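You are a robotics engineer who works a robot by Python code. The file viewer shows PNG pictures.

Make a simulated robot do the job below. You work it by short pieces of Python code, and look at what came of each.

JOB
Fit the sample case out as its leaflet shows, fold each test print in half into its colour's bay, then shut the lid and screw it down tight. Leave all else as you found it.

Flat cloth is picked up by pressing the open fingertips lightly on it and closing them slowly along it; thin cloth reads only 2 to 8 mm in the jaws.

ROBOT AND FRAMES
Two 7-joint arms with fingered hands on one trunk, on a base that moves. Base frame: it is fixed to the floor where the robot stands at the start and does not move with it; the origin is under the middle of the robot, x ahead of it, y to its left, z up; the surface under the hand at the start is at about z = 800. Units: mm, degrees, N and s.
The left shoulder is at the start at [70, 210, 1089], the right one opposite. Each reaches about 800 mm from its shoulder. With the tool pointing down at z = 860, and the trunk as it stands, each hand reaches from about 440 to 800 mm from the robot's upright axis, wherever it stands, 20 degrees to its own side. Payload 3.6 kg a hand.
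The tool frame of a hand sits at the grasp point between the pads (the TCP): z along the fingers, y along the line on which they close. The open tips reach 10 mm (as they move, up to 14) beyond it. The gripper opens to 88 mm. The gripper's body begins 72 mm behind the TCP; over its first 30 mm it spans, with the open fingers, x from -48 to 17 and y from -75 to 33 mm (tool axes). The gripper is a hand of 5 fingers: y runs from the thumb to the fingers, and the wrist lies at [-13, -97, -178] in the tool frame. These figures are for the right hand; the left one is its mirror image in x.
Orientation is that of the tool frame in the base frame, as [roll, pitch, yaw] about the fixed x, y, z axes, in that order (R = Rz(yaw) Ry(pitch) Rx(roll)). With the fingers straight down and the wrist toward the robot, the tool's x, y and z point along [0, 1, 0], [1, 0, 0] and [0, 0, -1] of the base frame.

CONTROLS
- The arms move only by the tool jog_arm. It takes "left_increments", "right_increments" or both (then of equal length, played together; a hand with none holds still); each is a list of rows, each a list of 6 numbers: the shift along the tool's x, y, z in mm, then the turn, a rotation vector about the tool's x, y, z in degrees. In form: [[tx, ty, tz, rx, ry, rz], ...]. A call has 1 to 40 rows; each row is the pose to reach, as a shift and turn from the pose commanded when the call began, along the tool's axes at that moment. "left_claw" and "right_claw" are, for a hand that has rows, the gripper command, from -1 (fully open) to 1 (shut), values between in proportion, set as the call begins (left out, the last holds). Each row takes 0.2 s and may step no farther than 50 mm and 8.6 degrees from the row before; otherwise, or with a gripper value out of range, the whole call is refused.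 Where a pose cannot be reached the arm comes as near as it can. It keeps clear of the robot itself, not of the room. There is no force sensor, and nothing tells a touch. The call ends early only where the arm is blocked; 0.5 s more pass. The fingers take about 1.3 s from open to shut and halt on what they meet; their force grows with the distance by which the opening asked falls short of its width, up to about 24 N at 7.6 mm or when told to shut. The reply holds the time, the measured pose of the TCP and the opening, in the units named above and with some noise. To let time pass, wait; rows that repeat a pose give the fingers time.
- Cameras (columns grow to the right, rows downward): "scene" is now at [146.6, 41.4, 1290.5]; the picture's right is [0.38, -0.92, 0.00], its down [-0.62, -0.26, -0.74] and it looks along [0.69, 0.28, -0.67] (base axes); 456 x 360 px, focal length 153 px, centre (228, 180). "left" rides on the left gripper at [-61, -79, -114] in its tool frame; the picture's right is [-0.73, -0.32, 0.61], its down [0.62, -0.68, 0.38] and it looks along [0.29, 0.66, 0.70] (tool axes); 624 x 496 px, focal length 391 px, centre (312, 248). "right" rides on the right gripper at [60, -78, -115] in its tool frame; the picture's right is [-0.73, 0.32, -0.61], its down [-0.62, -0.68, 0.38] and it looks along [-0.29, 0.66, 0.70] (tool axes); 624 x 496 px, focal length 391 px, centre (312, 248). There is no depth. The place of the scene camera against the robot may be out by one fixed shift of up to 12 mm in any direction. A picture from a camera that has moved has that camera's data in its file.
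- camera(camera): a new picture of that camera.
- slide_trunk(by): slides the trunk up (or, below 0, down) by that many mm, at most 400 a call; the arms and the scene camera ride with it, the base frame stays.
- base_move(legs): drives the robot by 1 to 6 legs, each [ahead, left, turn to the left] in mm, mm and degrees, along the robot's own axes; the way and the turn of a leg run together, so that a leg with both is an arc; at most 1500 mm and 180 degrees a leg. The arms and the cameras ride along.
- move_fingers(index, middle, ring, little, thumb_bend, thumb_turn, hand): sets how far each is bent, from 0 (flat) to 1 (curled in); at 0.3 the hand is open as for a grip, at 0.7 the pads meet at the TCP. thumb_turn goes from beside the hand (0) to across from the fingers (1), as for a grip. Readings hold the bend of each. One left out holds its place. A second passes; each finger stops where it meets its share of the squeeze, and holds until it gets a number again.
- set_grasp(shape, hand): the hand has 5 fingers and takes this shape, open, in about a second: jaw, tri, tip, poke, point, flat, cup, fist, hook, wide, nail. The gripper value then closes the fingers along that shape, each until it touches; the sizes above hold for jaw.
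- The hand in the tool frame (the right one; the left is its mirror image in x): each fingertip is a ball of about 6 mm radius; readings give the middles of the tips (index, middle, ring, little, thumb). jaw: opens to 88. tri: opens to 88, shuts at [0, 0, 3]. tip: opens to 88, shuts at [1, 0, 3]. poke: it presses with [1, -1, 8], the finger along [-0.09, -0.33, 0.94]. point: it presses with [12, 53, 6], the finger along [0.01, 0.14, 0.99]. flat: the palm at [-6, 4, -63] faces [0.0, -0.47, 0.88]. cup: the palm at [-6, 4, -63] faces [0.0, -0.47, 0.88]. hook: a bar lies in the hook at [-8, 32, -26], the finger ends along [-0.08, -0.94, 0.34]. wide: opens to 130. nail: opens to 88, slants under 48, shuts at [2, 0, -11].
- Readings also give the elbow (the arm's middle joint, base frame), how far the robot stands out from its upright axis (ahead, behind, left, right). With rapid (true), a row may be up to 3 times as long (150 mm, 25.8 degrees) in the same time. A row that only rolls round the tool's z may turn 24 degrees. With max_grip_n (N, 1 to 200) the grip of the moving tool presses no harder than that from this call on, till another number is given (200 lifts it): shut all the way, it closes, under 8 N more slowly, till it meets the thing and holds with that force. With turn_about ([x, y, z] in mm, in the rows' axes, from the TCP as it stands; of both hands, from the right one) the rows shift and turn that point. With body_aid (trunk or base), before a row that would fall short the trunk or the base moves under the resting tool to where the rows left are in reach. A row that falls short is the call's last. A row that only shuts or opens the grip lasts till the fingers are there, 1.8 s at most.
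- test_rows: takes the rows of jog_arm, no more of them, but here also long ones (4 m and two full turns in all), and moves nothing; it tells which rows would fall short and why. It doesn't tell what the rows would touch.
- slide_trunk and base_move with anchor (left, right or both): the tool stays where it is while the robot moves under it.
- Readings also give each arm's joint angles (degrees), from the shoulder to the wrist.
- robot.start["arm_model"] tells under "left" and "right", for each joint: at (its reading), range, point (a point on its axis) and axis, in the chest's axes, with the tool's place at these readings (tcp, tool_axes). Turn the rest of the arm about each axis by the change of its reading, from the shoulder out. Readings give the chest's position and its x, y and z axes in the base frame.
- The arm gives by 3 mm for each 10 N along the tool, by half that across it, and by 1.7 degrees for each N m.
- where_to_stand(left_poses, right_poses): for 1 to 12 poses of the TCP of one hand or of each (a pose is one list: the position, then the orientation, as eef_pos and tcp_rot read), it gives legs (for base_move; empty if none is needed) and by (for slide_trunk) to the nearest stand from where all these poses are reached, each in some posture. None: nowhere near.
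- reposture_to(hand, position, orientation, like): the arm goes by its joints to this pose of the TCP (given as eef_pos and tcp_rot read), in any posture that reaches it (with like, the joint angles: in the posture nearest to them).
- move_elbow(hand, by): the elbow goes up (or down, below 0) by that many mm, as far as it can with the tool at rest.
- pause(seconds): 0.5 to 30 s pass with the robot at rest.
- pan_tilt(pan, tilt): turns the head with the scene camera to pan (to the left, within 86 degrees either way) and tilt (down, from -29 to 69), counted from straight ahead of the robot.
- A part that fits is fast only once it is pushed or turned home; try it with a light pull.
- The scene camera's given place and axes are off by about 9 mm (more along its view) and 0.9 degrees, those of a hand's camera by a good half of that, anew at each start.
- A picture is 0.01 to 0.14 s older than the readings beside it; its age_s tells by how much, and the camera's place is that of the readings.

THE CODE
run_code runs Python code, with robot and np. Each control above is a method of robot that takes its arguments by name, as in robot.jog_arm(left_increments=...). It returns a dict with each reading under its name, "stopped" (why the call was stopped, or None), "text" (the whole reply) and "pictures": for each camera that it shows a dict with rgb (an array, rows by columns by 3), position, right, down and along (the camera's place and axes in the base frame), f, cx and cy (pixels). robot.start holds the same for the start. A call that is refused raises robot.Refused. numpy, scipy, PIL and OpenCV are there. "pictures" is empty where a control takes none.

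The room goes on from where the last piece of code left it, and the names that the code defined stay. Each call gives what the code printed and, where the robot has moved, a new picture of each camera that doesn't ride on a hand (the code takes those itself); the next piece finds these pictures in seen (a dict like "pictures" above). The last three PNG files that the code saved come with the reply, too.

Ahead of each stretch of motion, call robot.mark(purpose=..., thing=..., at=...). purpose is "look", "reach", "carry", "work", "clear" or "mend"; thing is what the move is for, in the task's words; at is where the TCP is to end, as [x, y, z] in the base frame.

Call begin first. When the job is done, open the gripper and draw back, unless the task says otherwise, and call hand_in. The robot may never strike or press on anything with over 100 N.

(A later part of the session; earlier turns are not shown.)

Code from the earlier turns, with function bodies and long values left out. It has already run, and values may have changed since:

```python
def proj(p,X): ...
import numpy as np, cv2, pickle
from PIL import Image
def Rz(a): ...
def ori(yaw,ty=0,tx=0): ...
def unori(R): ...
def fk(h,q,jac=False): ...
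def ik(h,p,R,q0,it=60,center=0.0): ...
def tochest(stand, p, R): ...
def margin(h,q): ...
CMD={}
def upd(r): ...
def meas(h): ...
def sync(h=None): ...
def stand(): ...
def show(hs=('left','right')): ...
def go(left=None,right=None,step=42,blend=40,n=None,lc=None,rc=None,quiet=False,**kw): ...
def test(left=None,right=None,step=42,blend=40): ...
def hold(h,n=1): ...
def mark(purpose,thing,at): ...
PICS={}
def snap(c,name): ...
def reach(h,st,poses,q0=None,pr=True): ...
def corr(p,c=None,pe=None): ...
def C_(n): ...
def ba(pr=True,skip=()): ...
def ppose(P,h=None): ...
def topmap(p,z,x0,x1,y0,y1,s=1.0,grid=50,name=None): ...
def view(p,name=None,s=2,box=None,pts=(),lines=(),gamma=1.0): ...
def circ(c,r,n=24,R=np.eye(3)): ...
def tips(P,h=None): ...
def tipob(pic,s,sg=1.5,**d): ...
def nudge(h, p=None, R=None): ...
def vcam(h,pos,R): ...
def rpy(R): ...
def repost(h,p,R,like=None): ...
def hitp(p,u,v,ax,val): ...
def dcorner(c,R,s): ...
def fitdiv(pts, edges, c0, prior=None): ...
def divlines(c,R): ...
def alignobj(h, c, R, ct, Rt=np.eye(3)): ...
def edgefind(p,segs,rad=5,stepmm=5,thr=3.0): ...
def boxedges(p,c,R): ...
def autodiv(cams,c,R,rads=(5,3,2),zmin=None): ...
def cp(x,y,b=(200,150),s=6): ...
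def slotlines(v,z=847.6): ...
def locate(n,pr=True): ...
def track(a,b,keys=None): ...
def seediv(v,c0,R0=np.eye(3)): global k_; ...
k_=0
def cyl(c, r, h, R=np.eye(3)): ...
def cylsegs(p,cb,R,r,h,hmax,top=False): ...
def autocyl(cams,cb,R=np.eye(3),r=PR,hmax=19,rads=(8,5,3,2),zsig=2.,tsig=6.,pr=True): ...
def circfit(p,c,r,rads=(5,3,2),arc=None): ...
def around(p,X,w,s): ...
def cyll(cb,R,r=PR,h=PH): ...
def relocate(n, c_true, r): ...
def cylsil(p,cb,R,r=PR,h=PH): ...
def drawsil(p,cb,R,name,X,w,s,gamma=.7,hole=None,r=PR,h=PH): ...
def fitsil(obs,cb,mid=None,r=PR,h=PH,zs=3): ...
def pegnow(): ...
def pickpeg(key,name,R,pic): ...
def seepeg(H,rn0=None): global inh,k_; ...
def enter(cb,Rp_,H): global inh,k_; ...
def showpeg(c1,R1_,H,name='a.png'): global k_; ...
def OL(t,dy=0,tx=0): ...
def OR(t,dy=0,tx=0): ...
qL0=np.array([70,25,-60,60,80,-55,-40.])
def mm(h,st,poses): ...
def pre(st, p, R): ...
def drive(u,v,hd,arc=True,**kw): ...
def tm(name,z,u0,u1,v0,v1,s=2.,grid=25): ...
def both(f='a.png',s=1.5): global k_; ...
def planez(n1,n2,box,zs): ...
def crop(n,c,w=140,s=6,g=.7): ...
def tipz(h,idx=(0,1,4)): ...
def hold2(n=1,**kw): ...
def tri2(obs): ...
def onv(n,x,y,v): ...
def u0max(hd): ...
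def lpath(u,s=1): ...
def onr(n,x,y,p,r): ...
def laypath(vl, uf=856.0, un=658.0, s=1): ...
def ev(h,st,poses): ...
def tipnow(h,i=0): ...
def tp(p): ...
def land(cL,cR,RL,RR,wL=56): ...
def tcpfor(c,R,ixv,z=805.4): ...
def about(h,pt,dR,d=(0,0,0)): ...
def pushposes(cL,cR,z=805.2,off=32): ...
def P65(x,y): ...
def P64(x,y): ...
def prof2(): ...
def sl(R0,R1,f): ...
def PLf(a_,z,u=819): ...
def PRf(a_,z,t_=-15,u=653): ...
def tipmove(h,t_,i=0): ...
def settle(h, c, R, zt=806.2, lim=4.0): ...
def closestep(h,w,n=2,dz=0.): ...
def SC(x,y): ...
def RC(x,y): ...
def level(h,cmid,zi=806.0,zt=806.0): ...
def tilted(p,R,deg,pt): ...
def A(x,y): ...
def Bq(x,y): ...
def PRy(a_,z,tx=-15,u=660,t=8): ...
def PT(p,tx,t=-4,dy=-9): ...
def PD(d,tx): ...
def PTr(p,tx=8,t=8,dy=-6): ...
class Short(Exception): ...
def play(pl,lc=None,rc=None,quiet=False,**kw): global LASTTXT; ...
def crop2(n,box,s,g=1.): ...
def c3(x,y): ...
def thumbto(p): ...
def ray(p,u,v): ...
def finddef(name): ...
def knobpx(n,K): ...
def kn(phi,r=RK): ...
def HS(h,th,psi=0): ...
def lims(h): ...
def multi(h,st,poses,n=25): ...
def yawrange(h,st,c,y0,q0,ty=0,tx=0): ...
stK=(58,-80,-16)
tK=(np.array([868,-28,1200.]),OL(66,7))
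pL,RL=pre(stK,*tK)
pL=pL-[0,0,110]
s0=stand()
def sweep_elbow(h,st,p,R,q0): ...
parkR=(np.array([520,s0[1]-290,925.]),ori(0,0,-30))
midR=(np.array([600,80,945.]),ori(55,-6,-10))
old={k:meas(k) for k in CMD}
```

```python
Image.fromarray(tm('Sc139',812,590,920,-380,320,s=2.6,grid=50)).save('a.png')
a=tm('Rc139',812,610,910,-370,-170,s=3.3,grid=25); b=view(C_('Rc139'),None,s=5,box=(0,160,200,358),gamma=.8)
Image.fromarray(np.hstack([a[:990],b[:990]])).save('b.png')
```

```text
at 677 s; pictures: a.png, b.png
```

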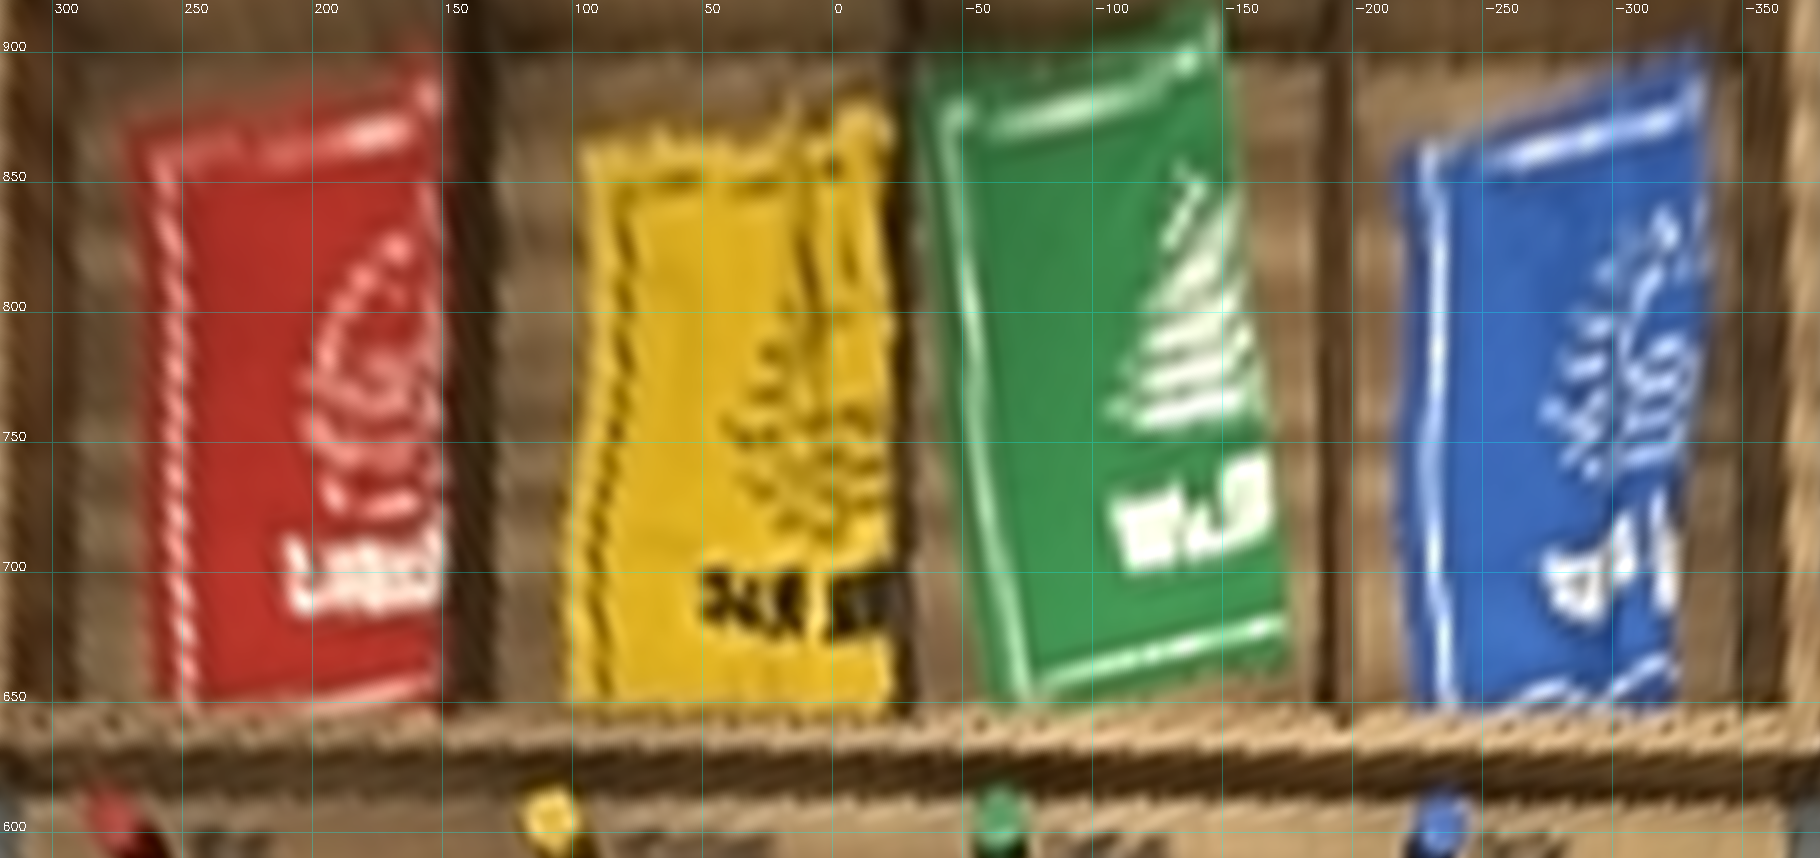

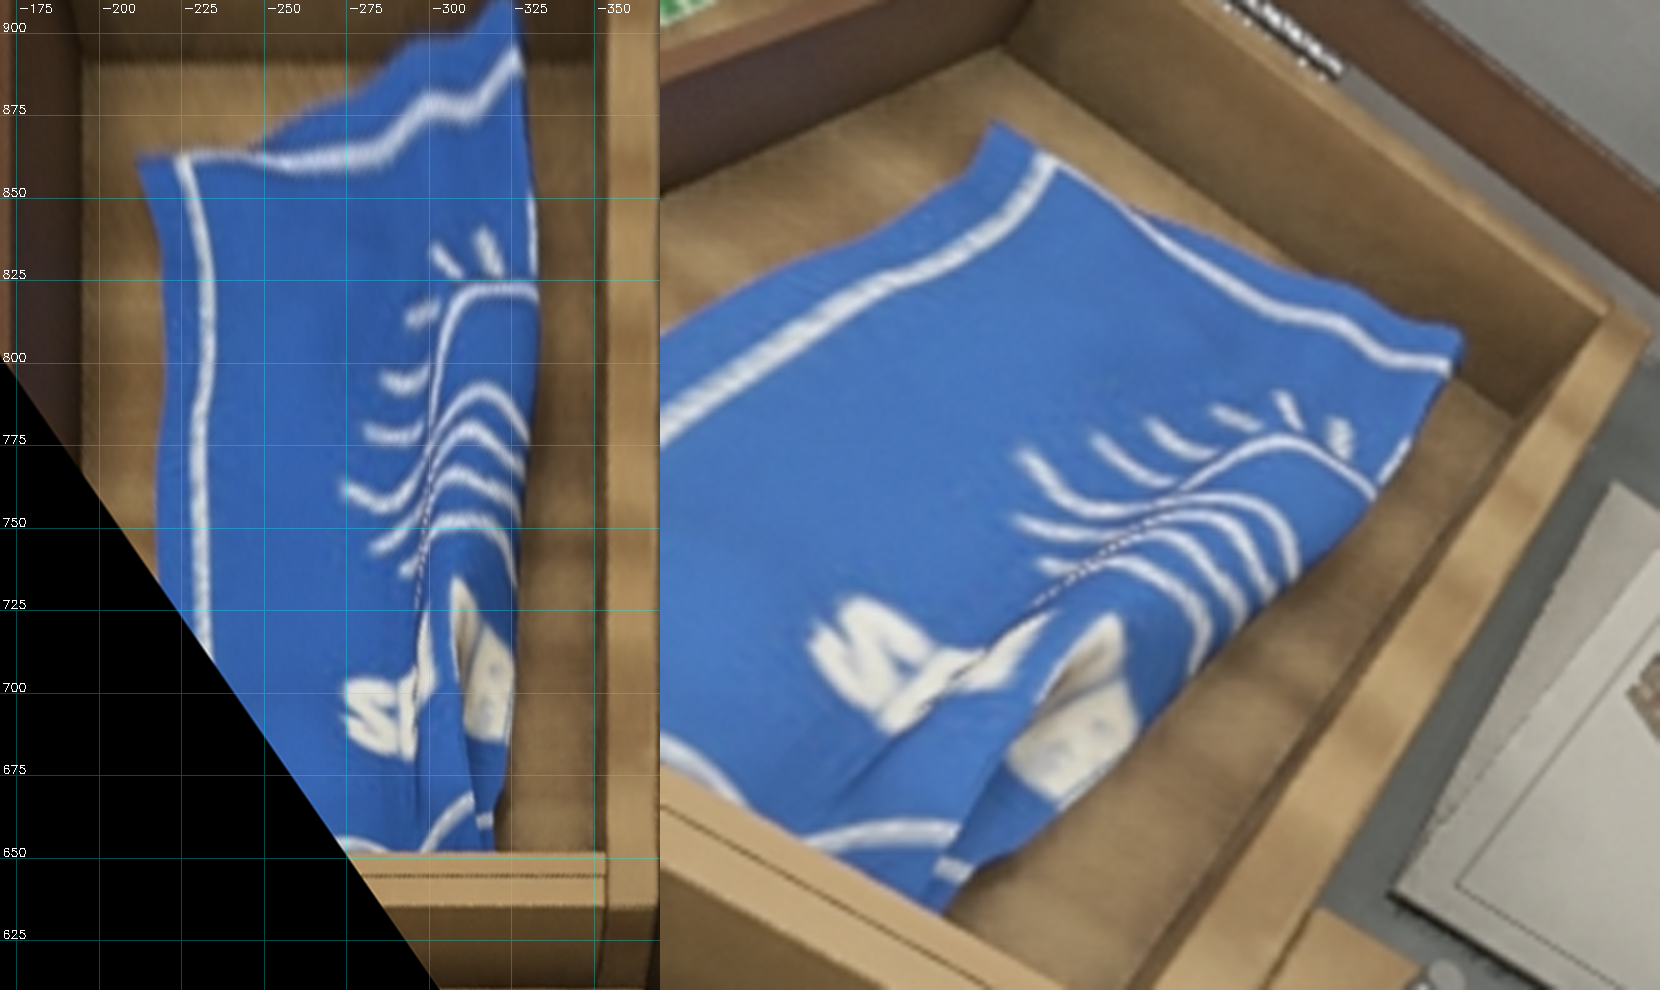

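```python
X=np.array([700,-300,820.]); c_=[]
for n in PICS:
    if 'st' not in PICS[n]: continue
    c=C_(n); d=X-c['position']; w=d@c['along']
    if w<50: continue
    x,y=proj(c,X); H,W=c['rgb'].shape[:2]
    if 15<x<W-15 and 15<y<H-15:
        col=PICS[n]['rgb'][int(y)-12:int(y)+12,int(x)-12:int(x)+12].reshape(-1,3).astype(float)
        fr=np.mean((col[:,2]>col[:,0]+25))
        if fr>.2: c_.append((round(w/c['f'],2),n,PICS[n]['st']['time']))
print(sorted(c_,key=lambda x:x[2]))
```

```text
[(np.float64(4.26), 'Sc72', 390.0), (np.float64(0.71), 'Rc73', 393.7), (np.float64(4.26), 'Sc73', 393.7), (np.float64(4.26), 'Sc74', 396.2), (np.float64(4.27), 'Sc75', 401.8), (np.float64(4.26), 'Sc76', 404.6), (np.float64(4.26), 'Sc77', 408.0), (np.float64(4.27), 'Sc78', 413.1), (np.float64(4.27), 'Sc79', 422.4), (np.float64(4.6), 'Sc80', 428.7), (np.float64(4.59), 'Sc81', 434.4), (np.float64(4.58), 'Sc82', 437.7), (np.float64(4.58), 'Sc83', 442.3), (np.float64(4.58), 'Sc84', 443.8), (np.float64(4.58), 'Sc85', 446.3), (np.float64(4.59), 'Sc86', 460.5), (np.float64(4.59), 'Sc87', 464.1), (np.float64(4.59), 'Sc88', 477.4), (np.float64(4.61), 'Sc89', 483.3), (np.float64(4.61), 'Sc90', 495.2), (np.float64(4.61), 'Sc91', 496.5), (np.float64(4.61), 'Sc92', 498.6), (np.float64(1.28), 'Lc93', 506.0), (np.float64(4.6), 'Sc93', 506.0), (np.float64(1.29), 'Lb', 510.1), (np.float64(4.6), 'Sc94', 511.7), (np.float64(4.6), 'Sc95', 514.1), (np.float64(4.6), 'Sc96', 515.6), (np.float64(4.61), 'Sc97', 516.5), (np.float64(4.61), 'Sc98', 518.5), (np.float64(4.6), 'Sc99', 520.2), (np.float64(4.6), 'Sc100', 523.7), (np.float64(4.6), 'Sc101', 525.3), (np.float64(4.59), 'Sc102', 526.4), (np.float64(4.59), 'Sc103', 527.8), (np.float64(4.6), 'Sc105', 533.6), (np.float64(3.82), 'Sc106', 539.2), (np.float64(3.82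), 'Sc108', 543.5), (np.float64(3.82), 'Sc111', 552.5), (np.float64(3.82), 'Sc112', 556.4), (np.float64(1.56), 'Ly6', 574.5), (np.float64(3.83), 'Sy6', 574.5), (np.float64(1.55), 'Ly9', 584.7), (np.float64(3.82), 'Sy10', 597.2), (np.float64(3.83), 'Sy11', 602.0), (np.float64(3.83), 'Sr0', 602.0), (np.float64(4.19), 'Sc113', 606.8), (np.float64(4.2), 'Sc114', 610.4), (np.float64(4.22), 'Sc115', 612.9), (np.float64(4.21), 'Sc116', 614.5), (np.float64(4.21), 'Sc117', 615.8), (np.float64(4.21), 'Sc118', 617.5), (np.float64(4.21), 'Sc119', 618.9), (np.float64(1.88), 'Lc120', 624.5), (np.float64(4.2), 'Sc120', 624.5), (np.float64(1.88), 'Lc121', 627.8), (np.float64(4.2), 'Sc121', 627.8), (np.float64(1.88), 'Lc122', 629.4), (np.float64(4.19), 'Sc122', 629.4), (np.float64(1.88), 'Lc123', 631.2), (np.float64(4.18), 'Sc123', 631.2), (np.float64(1.88), 'Lc124', 633.1), (np.float64(4.19), 'Sc124', 633.1), (np.float64(1.89), 'Lc125', 635.1), (np.float64(4.19), 'Sc125', 635.1), (np.float64(1.88), 'Lc126', 638.4), (np.float64(4.19), 'Sc126', 638.4), (np.float64(1.88), 'Lc127', 642.2), (np.float64(4.2), 'Sc127', 642.2), (np.float64(1.88), 'Lc128', 644.2), (np.float64(4.19), 'Sc128', 644.2), (np.float64(4.2), 'Sc129', 646.2), (np.float64(4.19), 'Sc130', 648.1), (np.float64(4.2), 'Sc131', 650.5), (np.float64(2.0), 'Lc132', 653.4), (np.float64(2.0), 'Lc133', 653.4), (np.float64(3.59), 'Sc138', 668.7), (np.float64(4.1), 'Sk0', 674.1), (np.float64(0.9), 'Rc139', 676.7), (np.float64(4.56), 'Sc139', 676.7)]
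at 677 s; pictures: none, as the robot has not moved
```

```python
a=view(C_('Rc73'),None,s=2,gamma=.75); Image.fromarray(a).save('a.png')
Image.fromarray(np.hstack([tm('Rc73',812,610,910,-370,-170,s=3,grid=25),tm('Lb',812,610,910,-370,-170,s=3,grid=25),tm('Rc139',812,610,910,-370,-170,s=3,grid=25)])).save('b.png')
print(C_('Rc73')['position'],C_('Lb')['position'],C_('Rc139')['position'])
```

```text
[ 523.39 -396.6  1042.01] [364.93 172.45 924.16] [ 389.59 -325.97 1093.17]
at 677 s; pictures: a.png, b.png
```

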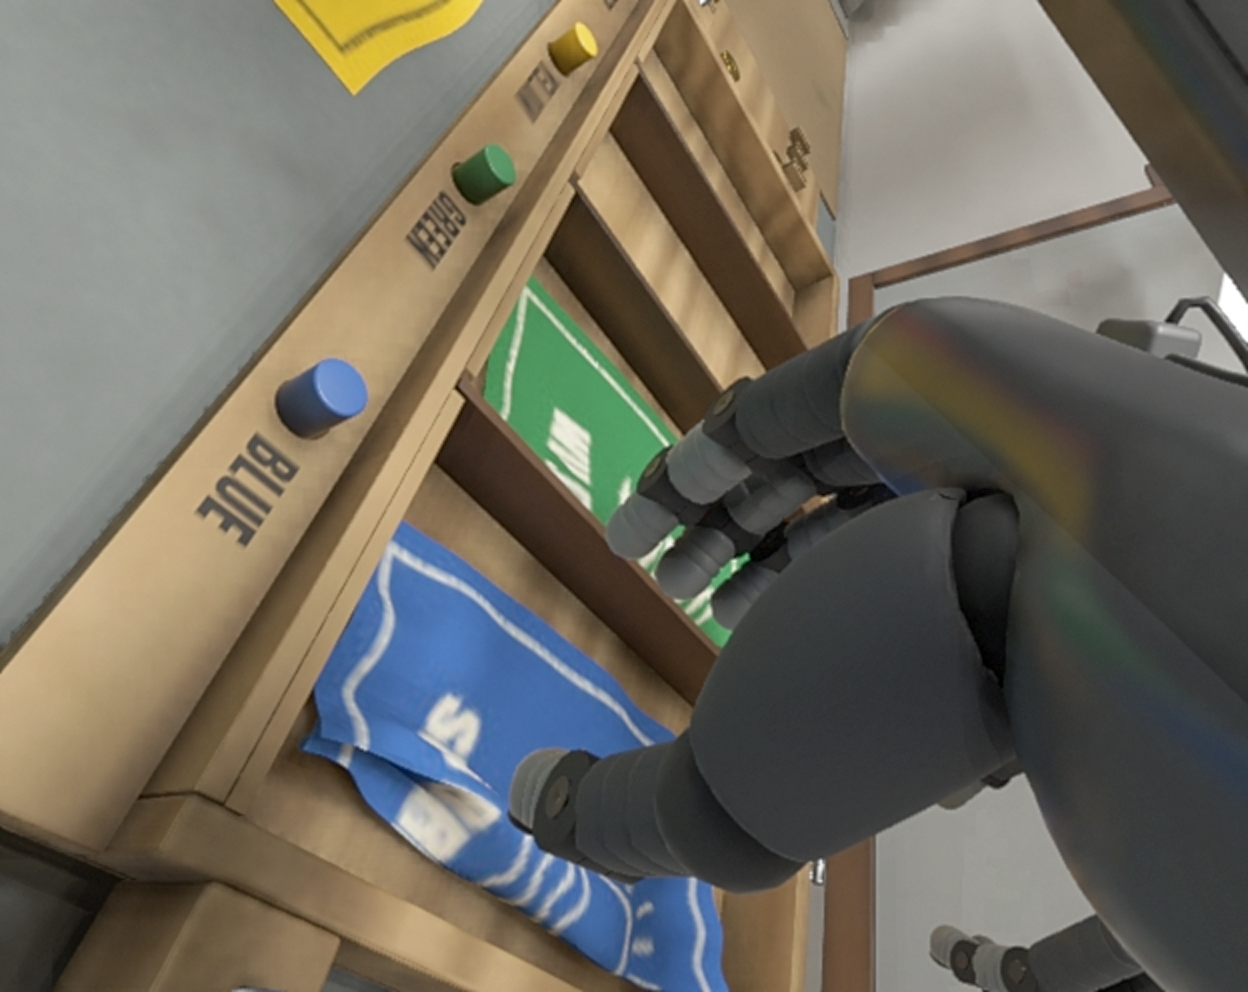

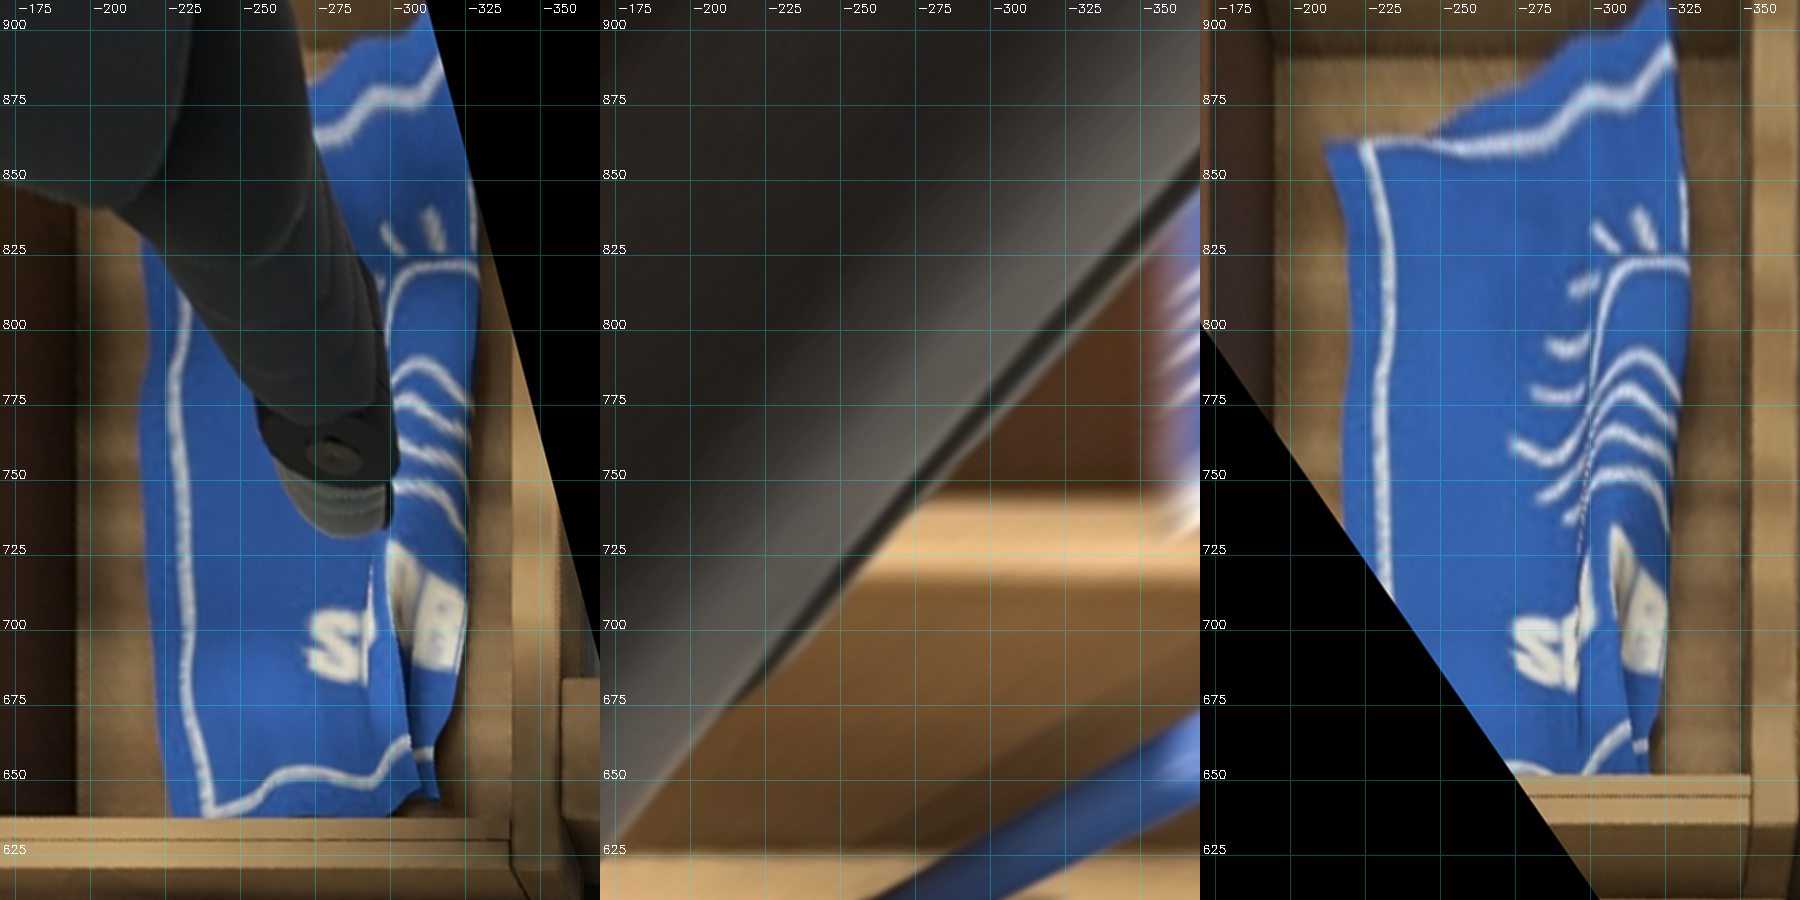

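```python
fr=np.array([12,55,-1.])
HP=[[x,y,z] for x in (2,-12,-30,-48) for y,z in ((35,-22),(30,-10),(10,-12),(-12,-40),(35,-60),(-10,-100),(30,-100))]+[[23,30,-16],[23,0,-28],[15,-30,-48],[15,-44,-70],[0,-44,-100],[20,58,-35],[4,58,-35],[20,55,-70],[60,-78,-100],[75,-90,-110]]
HP=np.array(HP,float)
boxes=[((605,909),(-363,-349),847.6),((605,619),(-363,307),847.6),((620,660),(-405,-363),847.6),((635,644),(-389,-380),864),((619,897),(-193,-187),847.6),((572,592),(-234,-214),843),((0,2000),(-2000,2000),812)]
def clr(P):
    m=1e9
    for (u0,u1),(v0,v1),zt in boxes:
        d=np.c_[np.maximum(np.maximum(u0-P[:,0],P[:,0]-u1),0),np.maximum(np.maximum(v0-P[:,1],P[:,1]-v1),0),np.maximum(P[:,2]-zt,0)]
        m=min(m,np.linalg.norm(d,axis=1).min())
    return m
s0=tuple(stand()); res=[]
for yaw in (-60,-45,-30,-15,0):
  for ty in (-40,-30,-20,0,20,30,40):
    for tx in (10,20,30,40):
        R=ori(yaw,ty,tx); tips=[np.array(t,float) for t in ((672,-305,813),(672,-337,813),(738,-337,813))]
        cl_=min(clr((HP-fr)@R.T+t) for t in tips)
        if cl_>5:
            o=reach('right',s0,[(t-R@fr,R) for t in tips],None,pr=False)
            res.append((round(cl_,1),yaw,ty,tx,round(max(x[0] for x in o),1),round(min(x[2] for x in o))))
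for r_ in sorted(res,reverse=True):
    if r_[4]<1 and r_[5]>4: print(r_)
print(len(res))
```

```text
16
at 677 s; pictures: none, as the robot has not moved
```

```python
print(sorted(res,reverse=True))
for cz in (1200,1090):
  res2=[]
  for yaw in (-75,-60,-45,-30,-15,0,15):
    for ty in (-40,-30,-20,-10,0,10,20,30,40):
      for tx in (0,10,20,30):
        R=ori(yaw,ty,tx); tips=[np.array(t,float) for t in ((675,-305,813),(675,-333,813),(725,-333,815))]
        cl_=min(clr((HP-fr)@R.T+t) for t in tips)
        if cl_>2:
            o=reach('right',s0[:3]+(cz,),[(t-R@fr,R) for t in tips],None,pr=False)
            if max(x[0] for x in o)<1: res2.append((round(float(cl_),1),yaw,ty,tx,round(min(x[2] for x in o))))
  print(cz,sorted(res2,reverse=True)[:12])
fl=np.array([-12.2,56.2,-1.1]); HPL=HP*[-1,1,1]
res2=[]
for yaw in (-105,-90,-75,-60,-45):
    for ty in (0,10,20,30):
      for tx in (-10,0,10,20):
        R=ori(yaw,ty,tx); tips=[np.array(t,float) for t in ((665,-305,813),(665,-335,813),(745,-335,815))]
        cl_=min(clr((HPL-fl)@R.T+t) for t in tips)
        if cl_>2:
            o=reach('left',s0,[(t-R@fl,R) for t in tips],qL0,pr=False)
            if max(x[0] for x in o)<1: res2.append((round(float(cl_),1),yaw,ty,tx,round(min(x[2] for x in o))))
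print('left',sorted(res2,reverse=True)[:12])
```

```text
[(np.float64(11.3), -45, -40, 20, np.float64(85.4), 1), (np.float64(10.0), -15, -40, 40, np.float64(86.0), 1), (np.float64(8.9), -30, -40, 30, np.float64(84.4), 1), (np.float64(8.6), -45, -40, 10, np.float64(75.6), 1), (np.float64(8.6), -60, -40, 10, np.float64(85.9), 1), (np.float64(8.4), 0, -40, 40, np.float64(84.2), 1), (np.float64(8.0), -30, -40, 40, np.float64(88.5), 1), (np.float64(7.9), -15, -40, 30, np.float64(80.3), 1), (np.float64(7.2), -60, -30, 10, np.float64(82.0), 1), (np.float64(6.8), -45, -30, 20, np.float64(79.4), 1), (np.float64(6.7), 0, -40, 30, np.float64(55.4), 1), (np.float64(6.6), -30, -40, 20, np.float64(75.0), 1), (np.float64(6.5), -45, -40, 30, np.float64(88.7), 1), (np.float64(6.4), -60, -40, 20, np.float64(92.4), 1), (np.float64(6.3), -15, -30, 40, np.float64(83.4), 1), (np.float64(5.4), -15, -40, 20, np.float64(51.0), 1)]
1200 [(3.5, 15, -40, 20, 6), (2.5, 0, -40, 10, 3)]
1090 [(6.4, 15, -40, 30, 1), (5.4, 0, -40, 20, 1), (3.5, 15, -40, 20, 6), (2.5, 0, -40, 10, 4), (2.5, -15, -40, 10, 1)]
left [(6.8, -75, 20, -10, 9), (4.6, -60, 10, 0, 9), (4.6, -75, 30, 0, 23), (4.4, -75, 30, -10, 26)]
at 677 s; pictures: none, as the robot has not moved
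```

```python
fp=np.array([2,0,2.])
HQ=np.array([[x,y,z] for x in (-12,-30,-48) for y,z in ((35,-22),(30,-10),(10,-12),(-12,-40),(35,-60),(-10,-100),(30,-100))]+[[12,-8,-28],[15,-30,-48],[15,-46,-70],[0,-46,-100],[20,35,-30],[14,22,-10],[20,35,-70],[60,-78,-100],[75,-90,-110]],float)
res2=[]
for yaw in (-45,-30,-15,0,15,30):
    for ty in (-50,-40,-30,-20):
      for tx in (-30,-20,-10,0,10):
        R=ori(yaw,ty,tx); tips=[np.array(t,float) for t in ((665,-305,813),(665,-335,813),(740,-335,815))]
        cl_=min(clr((HQ-fp)@R.T+t) for t in tips)
        if cl_>3:
            o=reach('right',s0,[(t-R@fp,R) for t in tips],None,pr=False)
            if max(x[0] for x in o)<1: res2.append((round(float(cl_),1),yaw,ty,tx,round(min(x[2] for x in o))))
print(sorted(res2,reverse=True)[:25])
```

```text
[]
at 677 s; pictures: none, as the robot has not moved
```

```python
def clrd(P):
    out=[]
    for (u0,u1),(v0,v1),zt in boxes:
        d=np.c_[np.maximum(np.maximum(u0-P[:,0],P[:,0]-u1),0),np.maximum(np.maximum(v0-P[:,1],P[:,1]-v1),0),np.maximum(P[:,2]-zt,0)]
        n=np.linalg.norm(d,axis=1); out.append((round(float(n.min()),1),int(n.argmin())))
    return out
res2=[]
for yaw in (-10,0,10,20,30,45):
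    for ty in (-60,-52,-45,-38):
      for tx in (0,8,16,24,32):
        R=ori(yaw,ty,tx); tips=[np.array(t,float) for t in ((672,-305,813),(672,-333,813),(730,-333,815))]
        cl_=min(clr((HP-fr)@R.T+t) for t in tips)
        if cl_>2:
            o=reach('right',s0,[(t-R@fr,R) for t in tips],None,pr=False)
            if max(x[0] for x in o)<1: res2.append((round(min(x[2] for x in o)),round(float(cl_),1),yaw,ty,tx))
print(sorted(res2,reverse=True)[:25])
for a in sorted(res2,reverse=True)[:3]:
    R=ori(*a[2:]); t=np.array([672,-333,813.]); print(a,clrd((HP-fr)@R.T+t)); reach('right',s0,[(t-R@fr,R)])
```

```text
[(7, 2.3, 20, -38, 24), (6, 2.4, 10, -38, 16), (4, 2.7, 30, -45, 32), (4, 2.1, 20, -45, 24), (1, 2.3, 0, -45, 8)]
(7, 2.3, 20, -38, 24) [(2.3, 8), (3.2, 29), (6.6, 15), (11.2, 23), (88.6, 35), (58.3, 36), (13.0, 28)]
   [ 623. -347.  837.] [ 20. -38.  24.] q [77, 7, -108, 62, 45, -73, 32] e 0.0 0.0 m 8 elb [ 350. -401. 1121.]
(6, 2.4, 10, -38, 16) [(3.1, 8), (2.4, 29), (4.7, 15), (8.4, 23), (87.5, 36), (48.5, 36), (11.0, 28)]
   [ 620. -343.  832.] [ 10. -38.  16.] q [76, 8, -109, 65, 40, -74, 43] e 0.0 0.0 m 7 elb [ 348. -405. 1116.]
(4, 2.7, 30, -45, 32) [(5.9, 8), (2.7, 29), (14.2, 15), (22.8, 23), (81.0, 35), (51.4, 36), (11.6, 28)]
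   [ 625. -347.  841.] [ 30. -45.  32.] q [76, 3, -111, 59, 42, -76, 27] e 0.0 0.0 m 5 elb [ 355. -381. 1118.]
at 677 s; pictures: none, as the robot has not moved
```

```python
tips=[np.array(t,float) for t in ((657,-307,813),(657,-337,813),(722,-314,816),(722,-336,815))]
best=[]
for yaw in (-95,-85,-75):
  for ty in (12,18,24,30):
    for tx in (-12,-6,0,6):
        R=ori(yaw,ty,tx); cl_=min(clr((HPL-fl)@R.T+t) for t in tips)
        o=reach('left',s0,[(t-R@fl,R) for t in tips],qL0,pr=False)
        if max(x[0] for x in o)<1: best.append((round(float(cl_),1),round(min(x[2] for x in o)),yaw,ty,tx))
print(sorted(best,reverse=True)[:14])
RB=ori(-78,23,-8)
for t in tips: print(clrd((HPL-fl)@RB.T+t))
TP=lambda u,v,z,R=RB:(np.array([u,v,z],float)-R@fl,R)
reach('left',s0,[(np.array([760,-150,1060.]),OL(42,10,-4)),TP(665,-303,890),TP(657,-307,813),TP(657,-337,813),TP(722,-336,815)])
r=test(left=[(np.array([760,-150,1060.]),OL(42,10,-4)),TP(665,-303,890),TP(657,-307,813),TP(657,-337,813),TP(722,-336,815)])
```

```text
[(8.5, 21, -95, 30, 0), (8.4, 23, -85, 24, 0), (7.6, 23, -85, 24, -6), (7.5, 21, -95, 30, 6), (6.6, 27, -85, 30, 0), (6.5, 13, -75, 12, 0), (6.1, 28, -85, 30, -6), (5.5, 24, -75, 18, 0), (4.9, 20, -85, 24, 6), (4.9, 18, -85, 24, -12), (4.6, 25, -85, 30, 6), (4.6, 21, -75, 12, -6), (4.2, 22, -75, 12, -12), (3.4, 26, -75, 24, 0)]
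[(40.6, 33), (3.2, 30), (54.6, 33), (71.6, 33), (20.6, 31), (28.2, 31), (7.0, 28)]
[(10.6, 33), (3.2, 30), (24.6, 33), (41.6, 33), (45.5, 31), (26.9, 31), (7.0, 28)]
[(33.6, 33), (22.7, 36), (63.1, 33), (82.4, 35), (22.7, 36), (47.0, 36), (10.0, 28)]
[(11.6, 33), (21.7, 36), (48.7, 33), (64.8, 35), (26.5, 36), (32.6, 37), (9.0, 28)]
   [ 760. -150. 1060.] [-80.  42.  -4.] q [88, 39, -89, 86, 61, -39, -20] e 0.0 0.0 m 42 elb [ 480.  185. 1195.]
   [ 668. -246.  887.] [-78.  23.  -8.] q [65, 26, -82, 80, 51, -36, -8] e 0.0 0.0 m 45 elb [ 469.  124. 1085.]
   [ 660. -250.  810.] [-78.  23.  -8.] q [55, 21, -78, 71, 46, -30, -13] e 0.0 0.0 m 44 elb [ 445.  105. 1037.]
   [ 660. -280.  810.] [-78.  23.  -8.] q [54, 15, -74, 65, 45, -32, -16] e 0.0 0.0 m 38 elb [ 440.   74. 1029.]
   [ 725. -279.  812.] [-78.  23.  -8.] q [59, 5, -71, 38, 73, -27, -49] e 0.0 0.0 m 28 elb [ 445.   19. 1053.]
every row is in reach
left fingertips at the last pose, as now bent (base frame): [[773.0, 154.0, 813.0], [782.0, 164.0, 819.0], [789.0, 172.0, 826.0], [795.0, 178.0, 841.0], [743.0, 193.0, 808.0]]
at 677 s; pictures: scene
```

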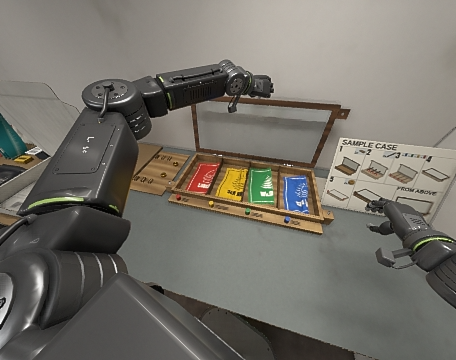

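```python
RB=ori(-88,25,0)
TP=lambda u,v,z:(np.array([u,v,z],float)-RB@fl,RB)
mark('work','blue test print',TP(657,-337,813)[0])
upd(robot.set_grasp(shape='point',hand='left')); sync('left')
go(left=[(np.array([760,-150,1060.]),OL(42,5,0)),TP(665,-303,900),TP(657,-306,846)])
print(tipnow('left',0))
both('a.png')
```

```text
left [ 668.3 -249.7  849.8] [-88.1  25.    0.2] w 80.7 dcmd [ 1.8 -0.3 -0.4] [ 0.2  0.  -0. ] q [80, 19, -110, 72, 65, -24, -8] elb [ 487.   86. 1141.]
t 682.2 stand [  62.4  -86.   -16.3 1200.7] stopped None
[ 659.62 -302.83  845.49]
pics 140
at 682 s; pictures: scene, a.png
```

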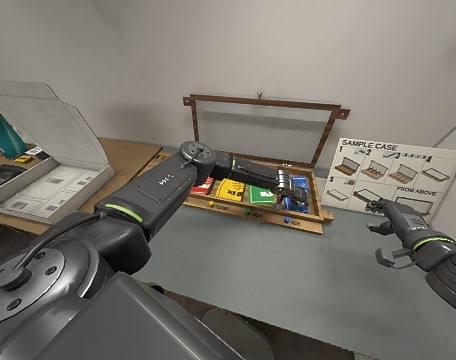

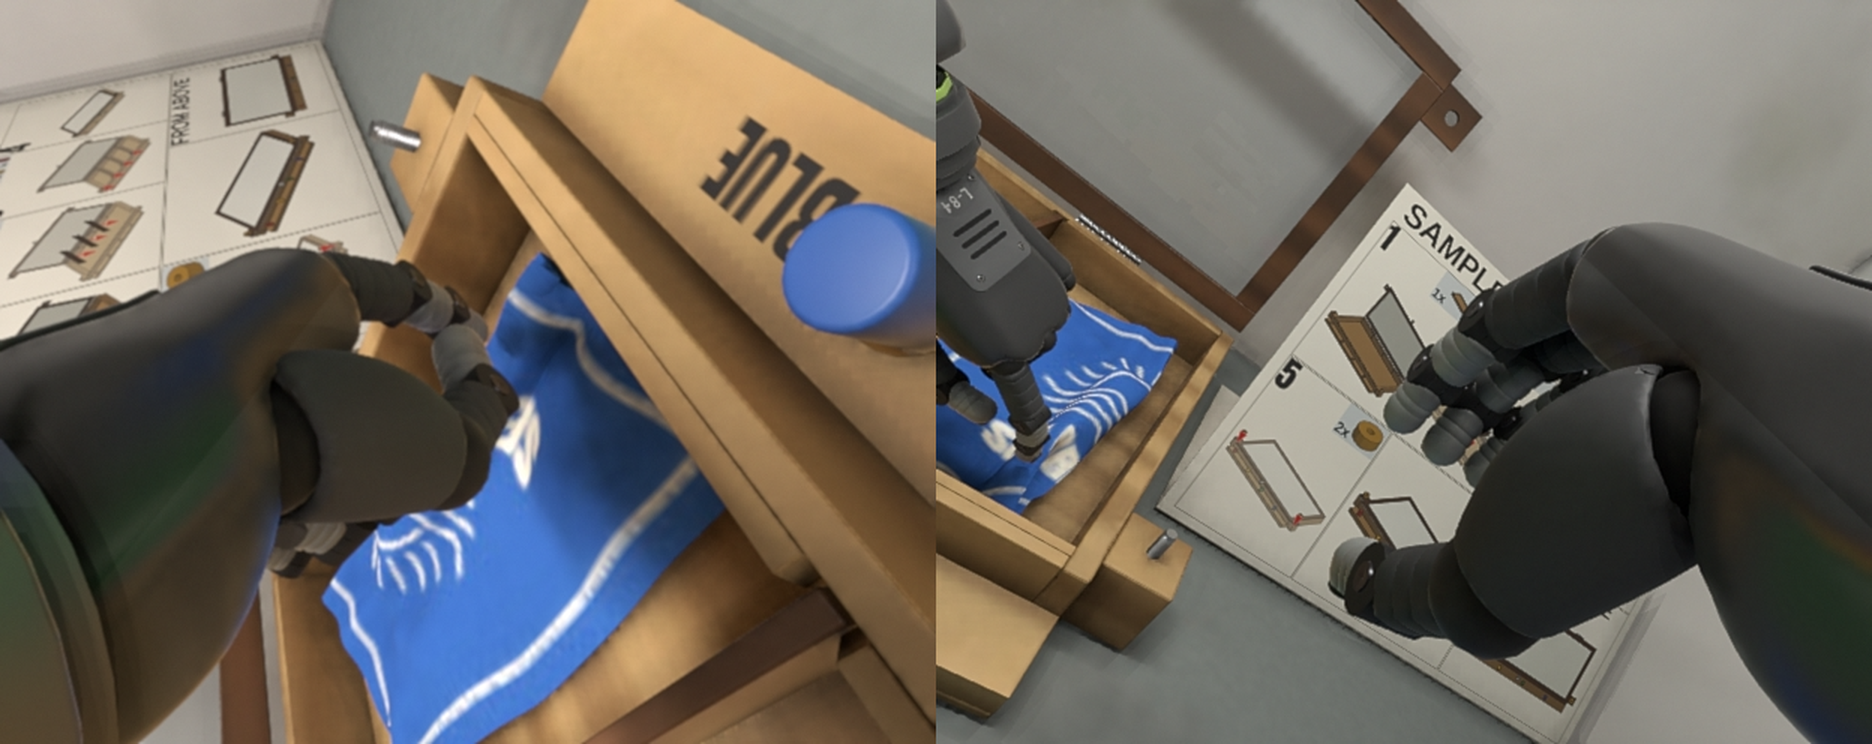

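```python
off=CMD['left'][0]+CMD['left'][1]@fl-tipnow('left',0); print(off)
TQ=lambda u,v,z:(np.array([u,v,z],float)+off-RB@fl,RB)
play({'left':[TQ(672,-312,840),TQ(681,-318,828),TQ(682,-318,818),TQ(682,-318,812.5),TQ(682,-319,812),TQ(681,-324,812),TQ(679,-330,812),TQ(678,-335,812),TQ(677,-339,812)]})
print(tipnow('left',0)); both('a.png')
Image.fromarray(tm('Rc%d'%k_,812,610,910,-370,-170,s=3,grid=25)).save('b.png')
```

```text
[-2.62 -3.17  0.51]
left [ 684.4 -285.6  817.9] [-87.7  25.2  -0.6] w 80.7 dcmd [ 0.4 -0.   1.2] [-0.5 -0.2  0. ] q [76, 8, -111, 54, 81, -20, -24] elb [ 473.   32. 1115.]
t 684.5 stand [  61.6  -85.   -16.3 1200.8] stopped None
[ 675.75 -338.81  814.22]
pics 141
at 684 s; pictures: scene, a.png, b.png
```

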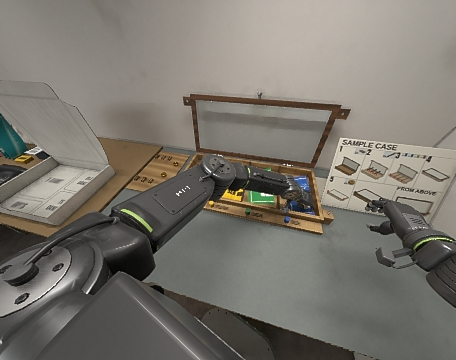

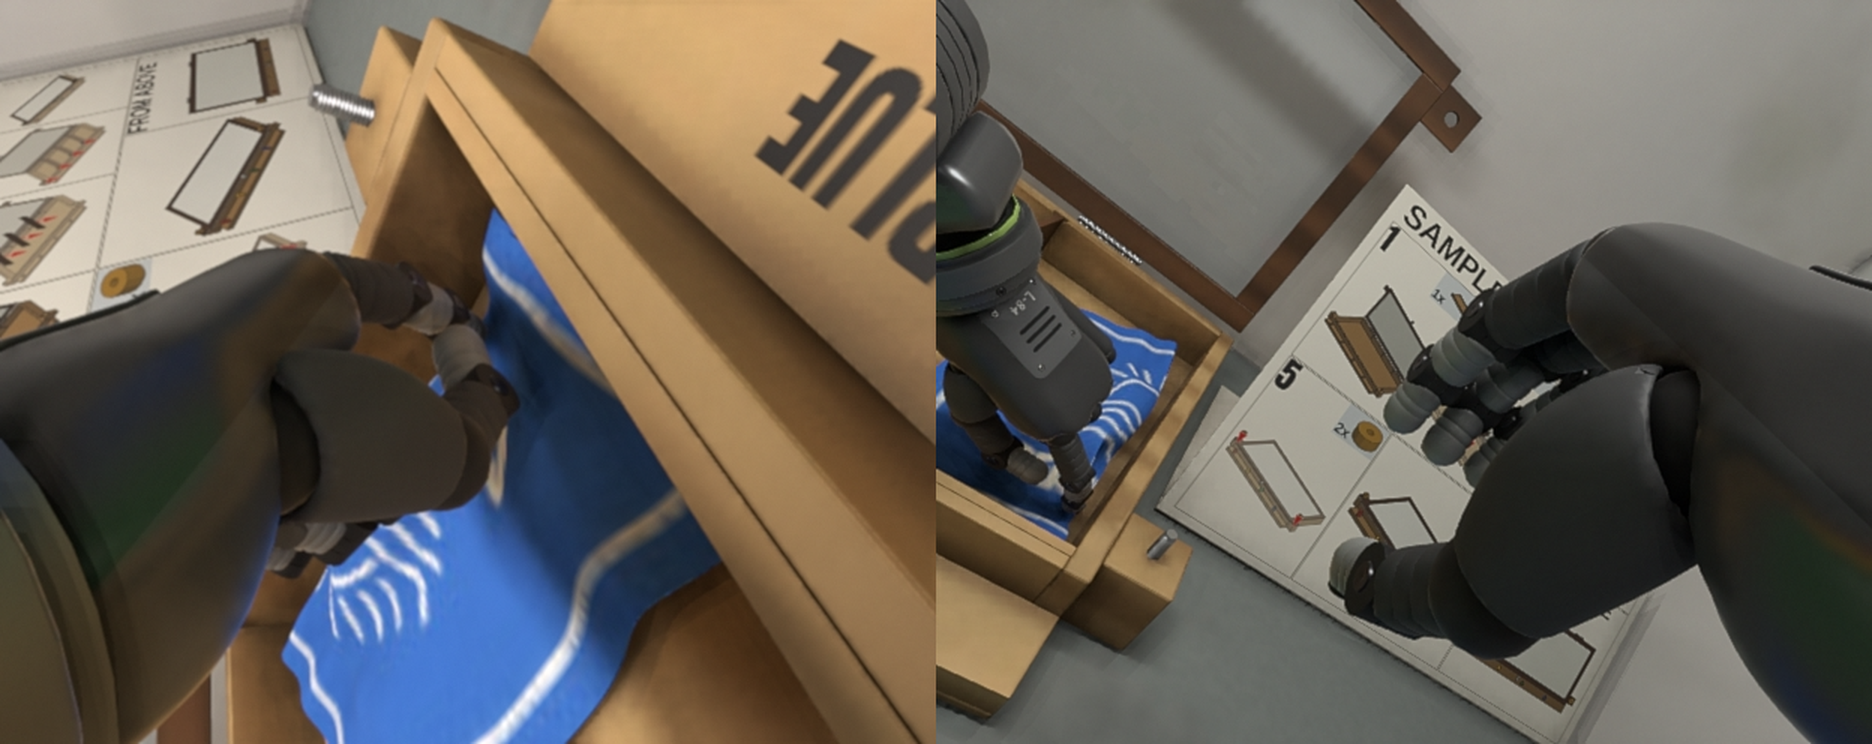

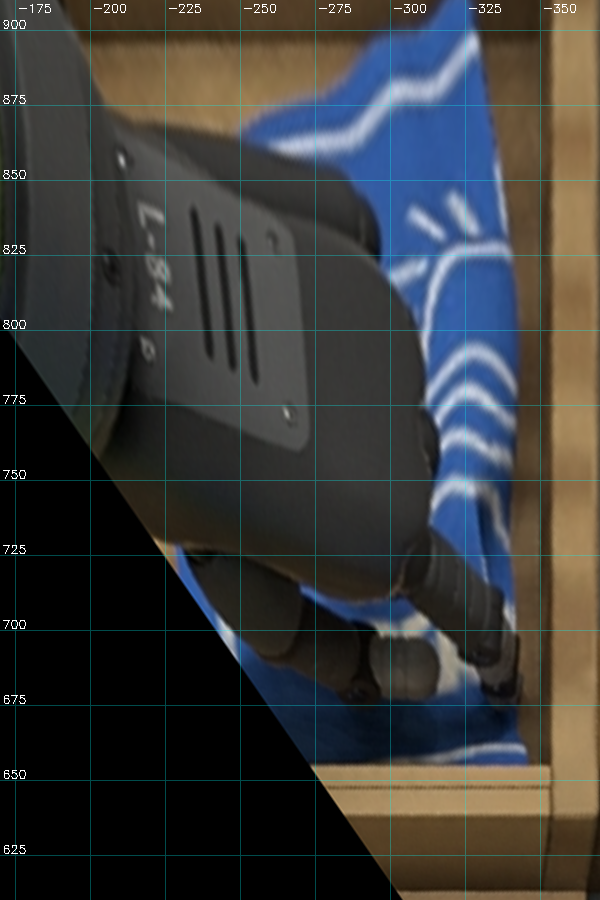

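```python
go(left=[TQ(678,-336,835),TQ(710,-328,868),TQ(750,-322,872)],step=20,blend=15)
both('a.png')
Image.fromarray(np.hstack([tm('Rc%d'%k_,812,610,910,-370,-170,s=3,grid=25),tm('Lc%d'%k_,812,610,910,-370,-170,s=3,grid=25)])).save('b.png')
```

```text
left [ 756.4 -269.3  876. ] [-88.   25.2   0.1] w 0.0 dcmd [-0.5 -0.7 -0.7] [ 0.1 -0.2  0. ] q [75, 3, -93, 32, 102, -34, -62] elb [ 468.    7. 1118.]
t 687.1 stand [  62.6  -86.2  -16.3 1199.7] stopped None
pics 142
at 687 s; pictures: scene, a.png, b.png
```

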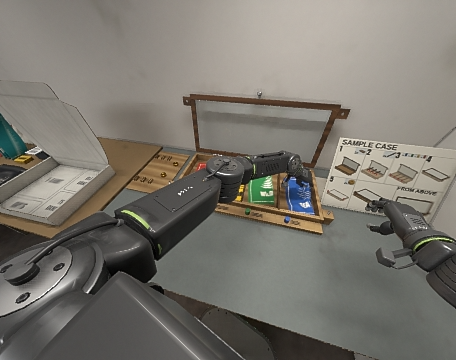

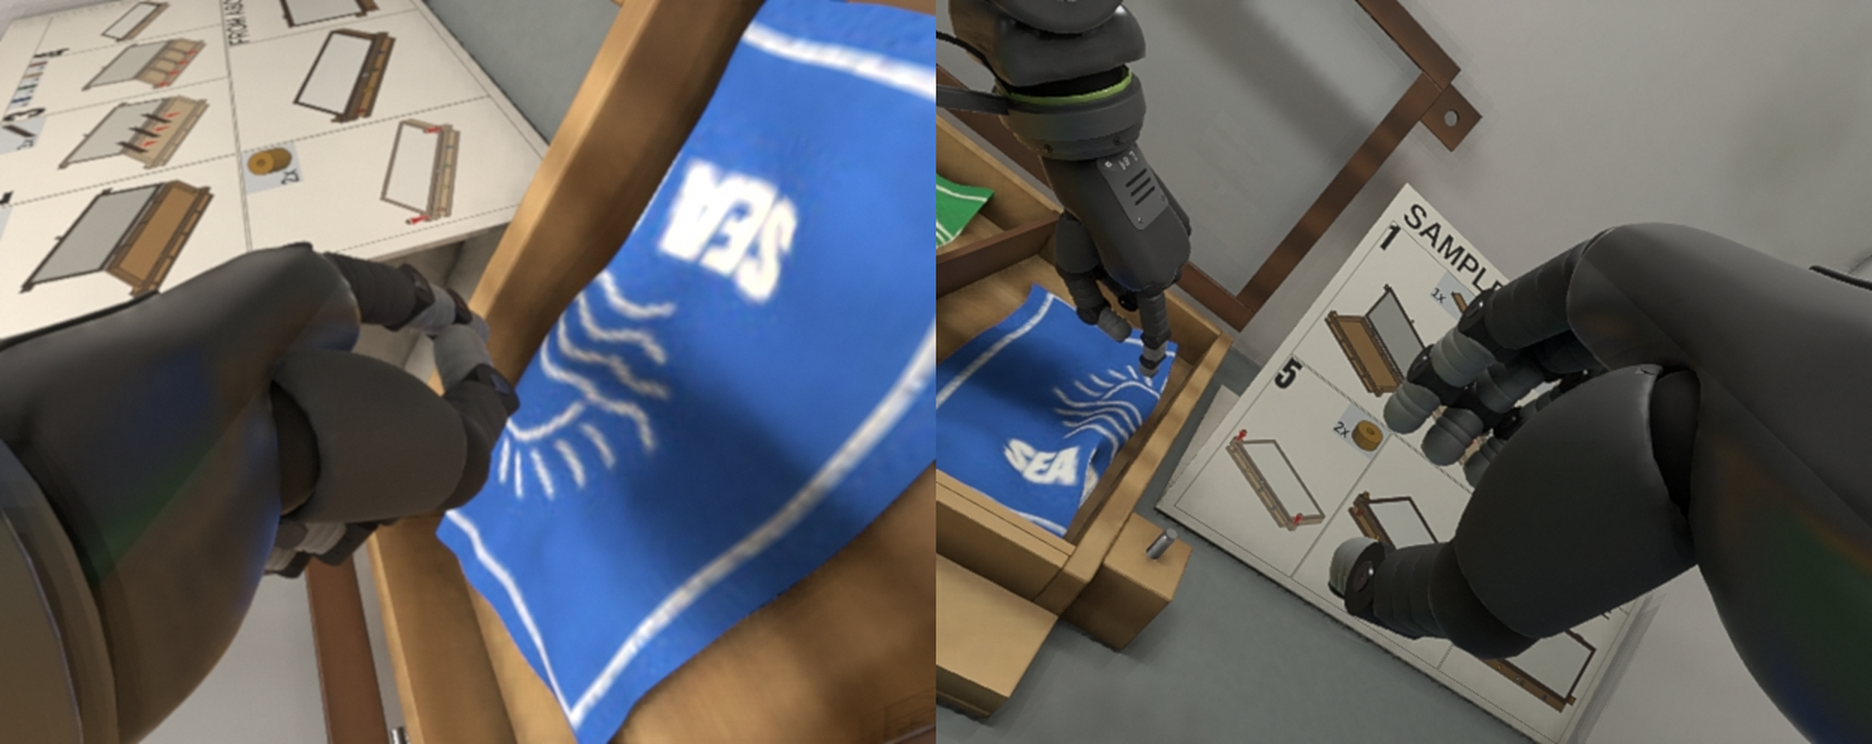

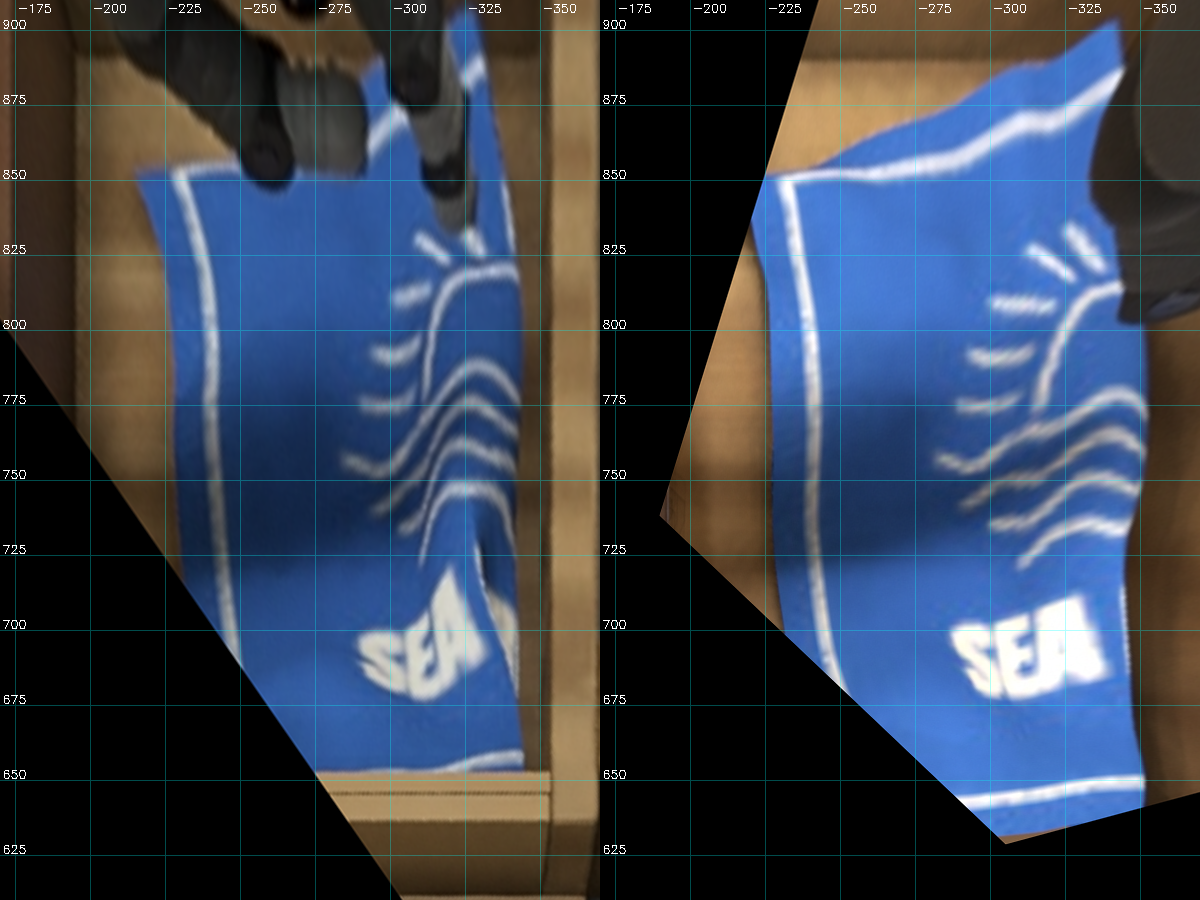

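```python
view(C_('Lc139'),'a.png',s=12,box=(370,335,450,405))
Kk=tri2([('Lc139',(402,370.7)),('Lc134',(20.5,163.5))]); print(Kk)
print(C_('Lc139')['position'])
print('ear',tri2([('Lc139',(429/1.5,64/1.5)),('Rc139',((1452-936)/1.5,118/1.5)),('Lc134',(81,44.5))]))
view(C_('Sc142'),'b.png',s=20,box=(240,80,280,115),pts=[Kk])
```

```text
[ 965.51  -29.76 1179.42]
[ 731.92   27.81 1200.03]
ear [ 954.14 -384.48 1127.72]
at 687 s; pictures: a.png, b.png
```

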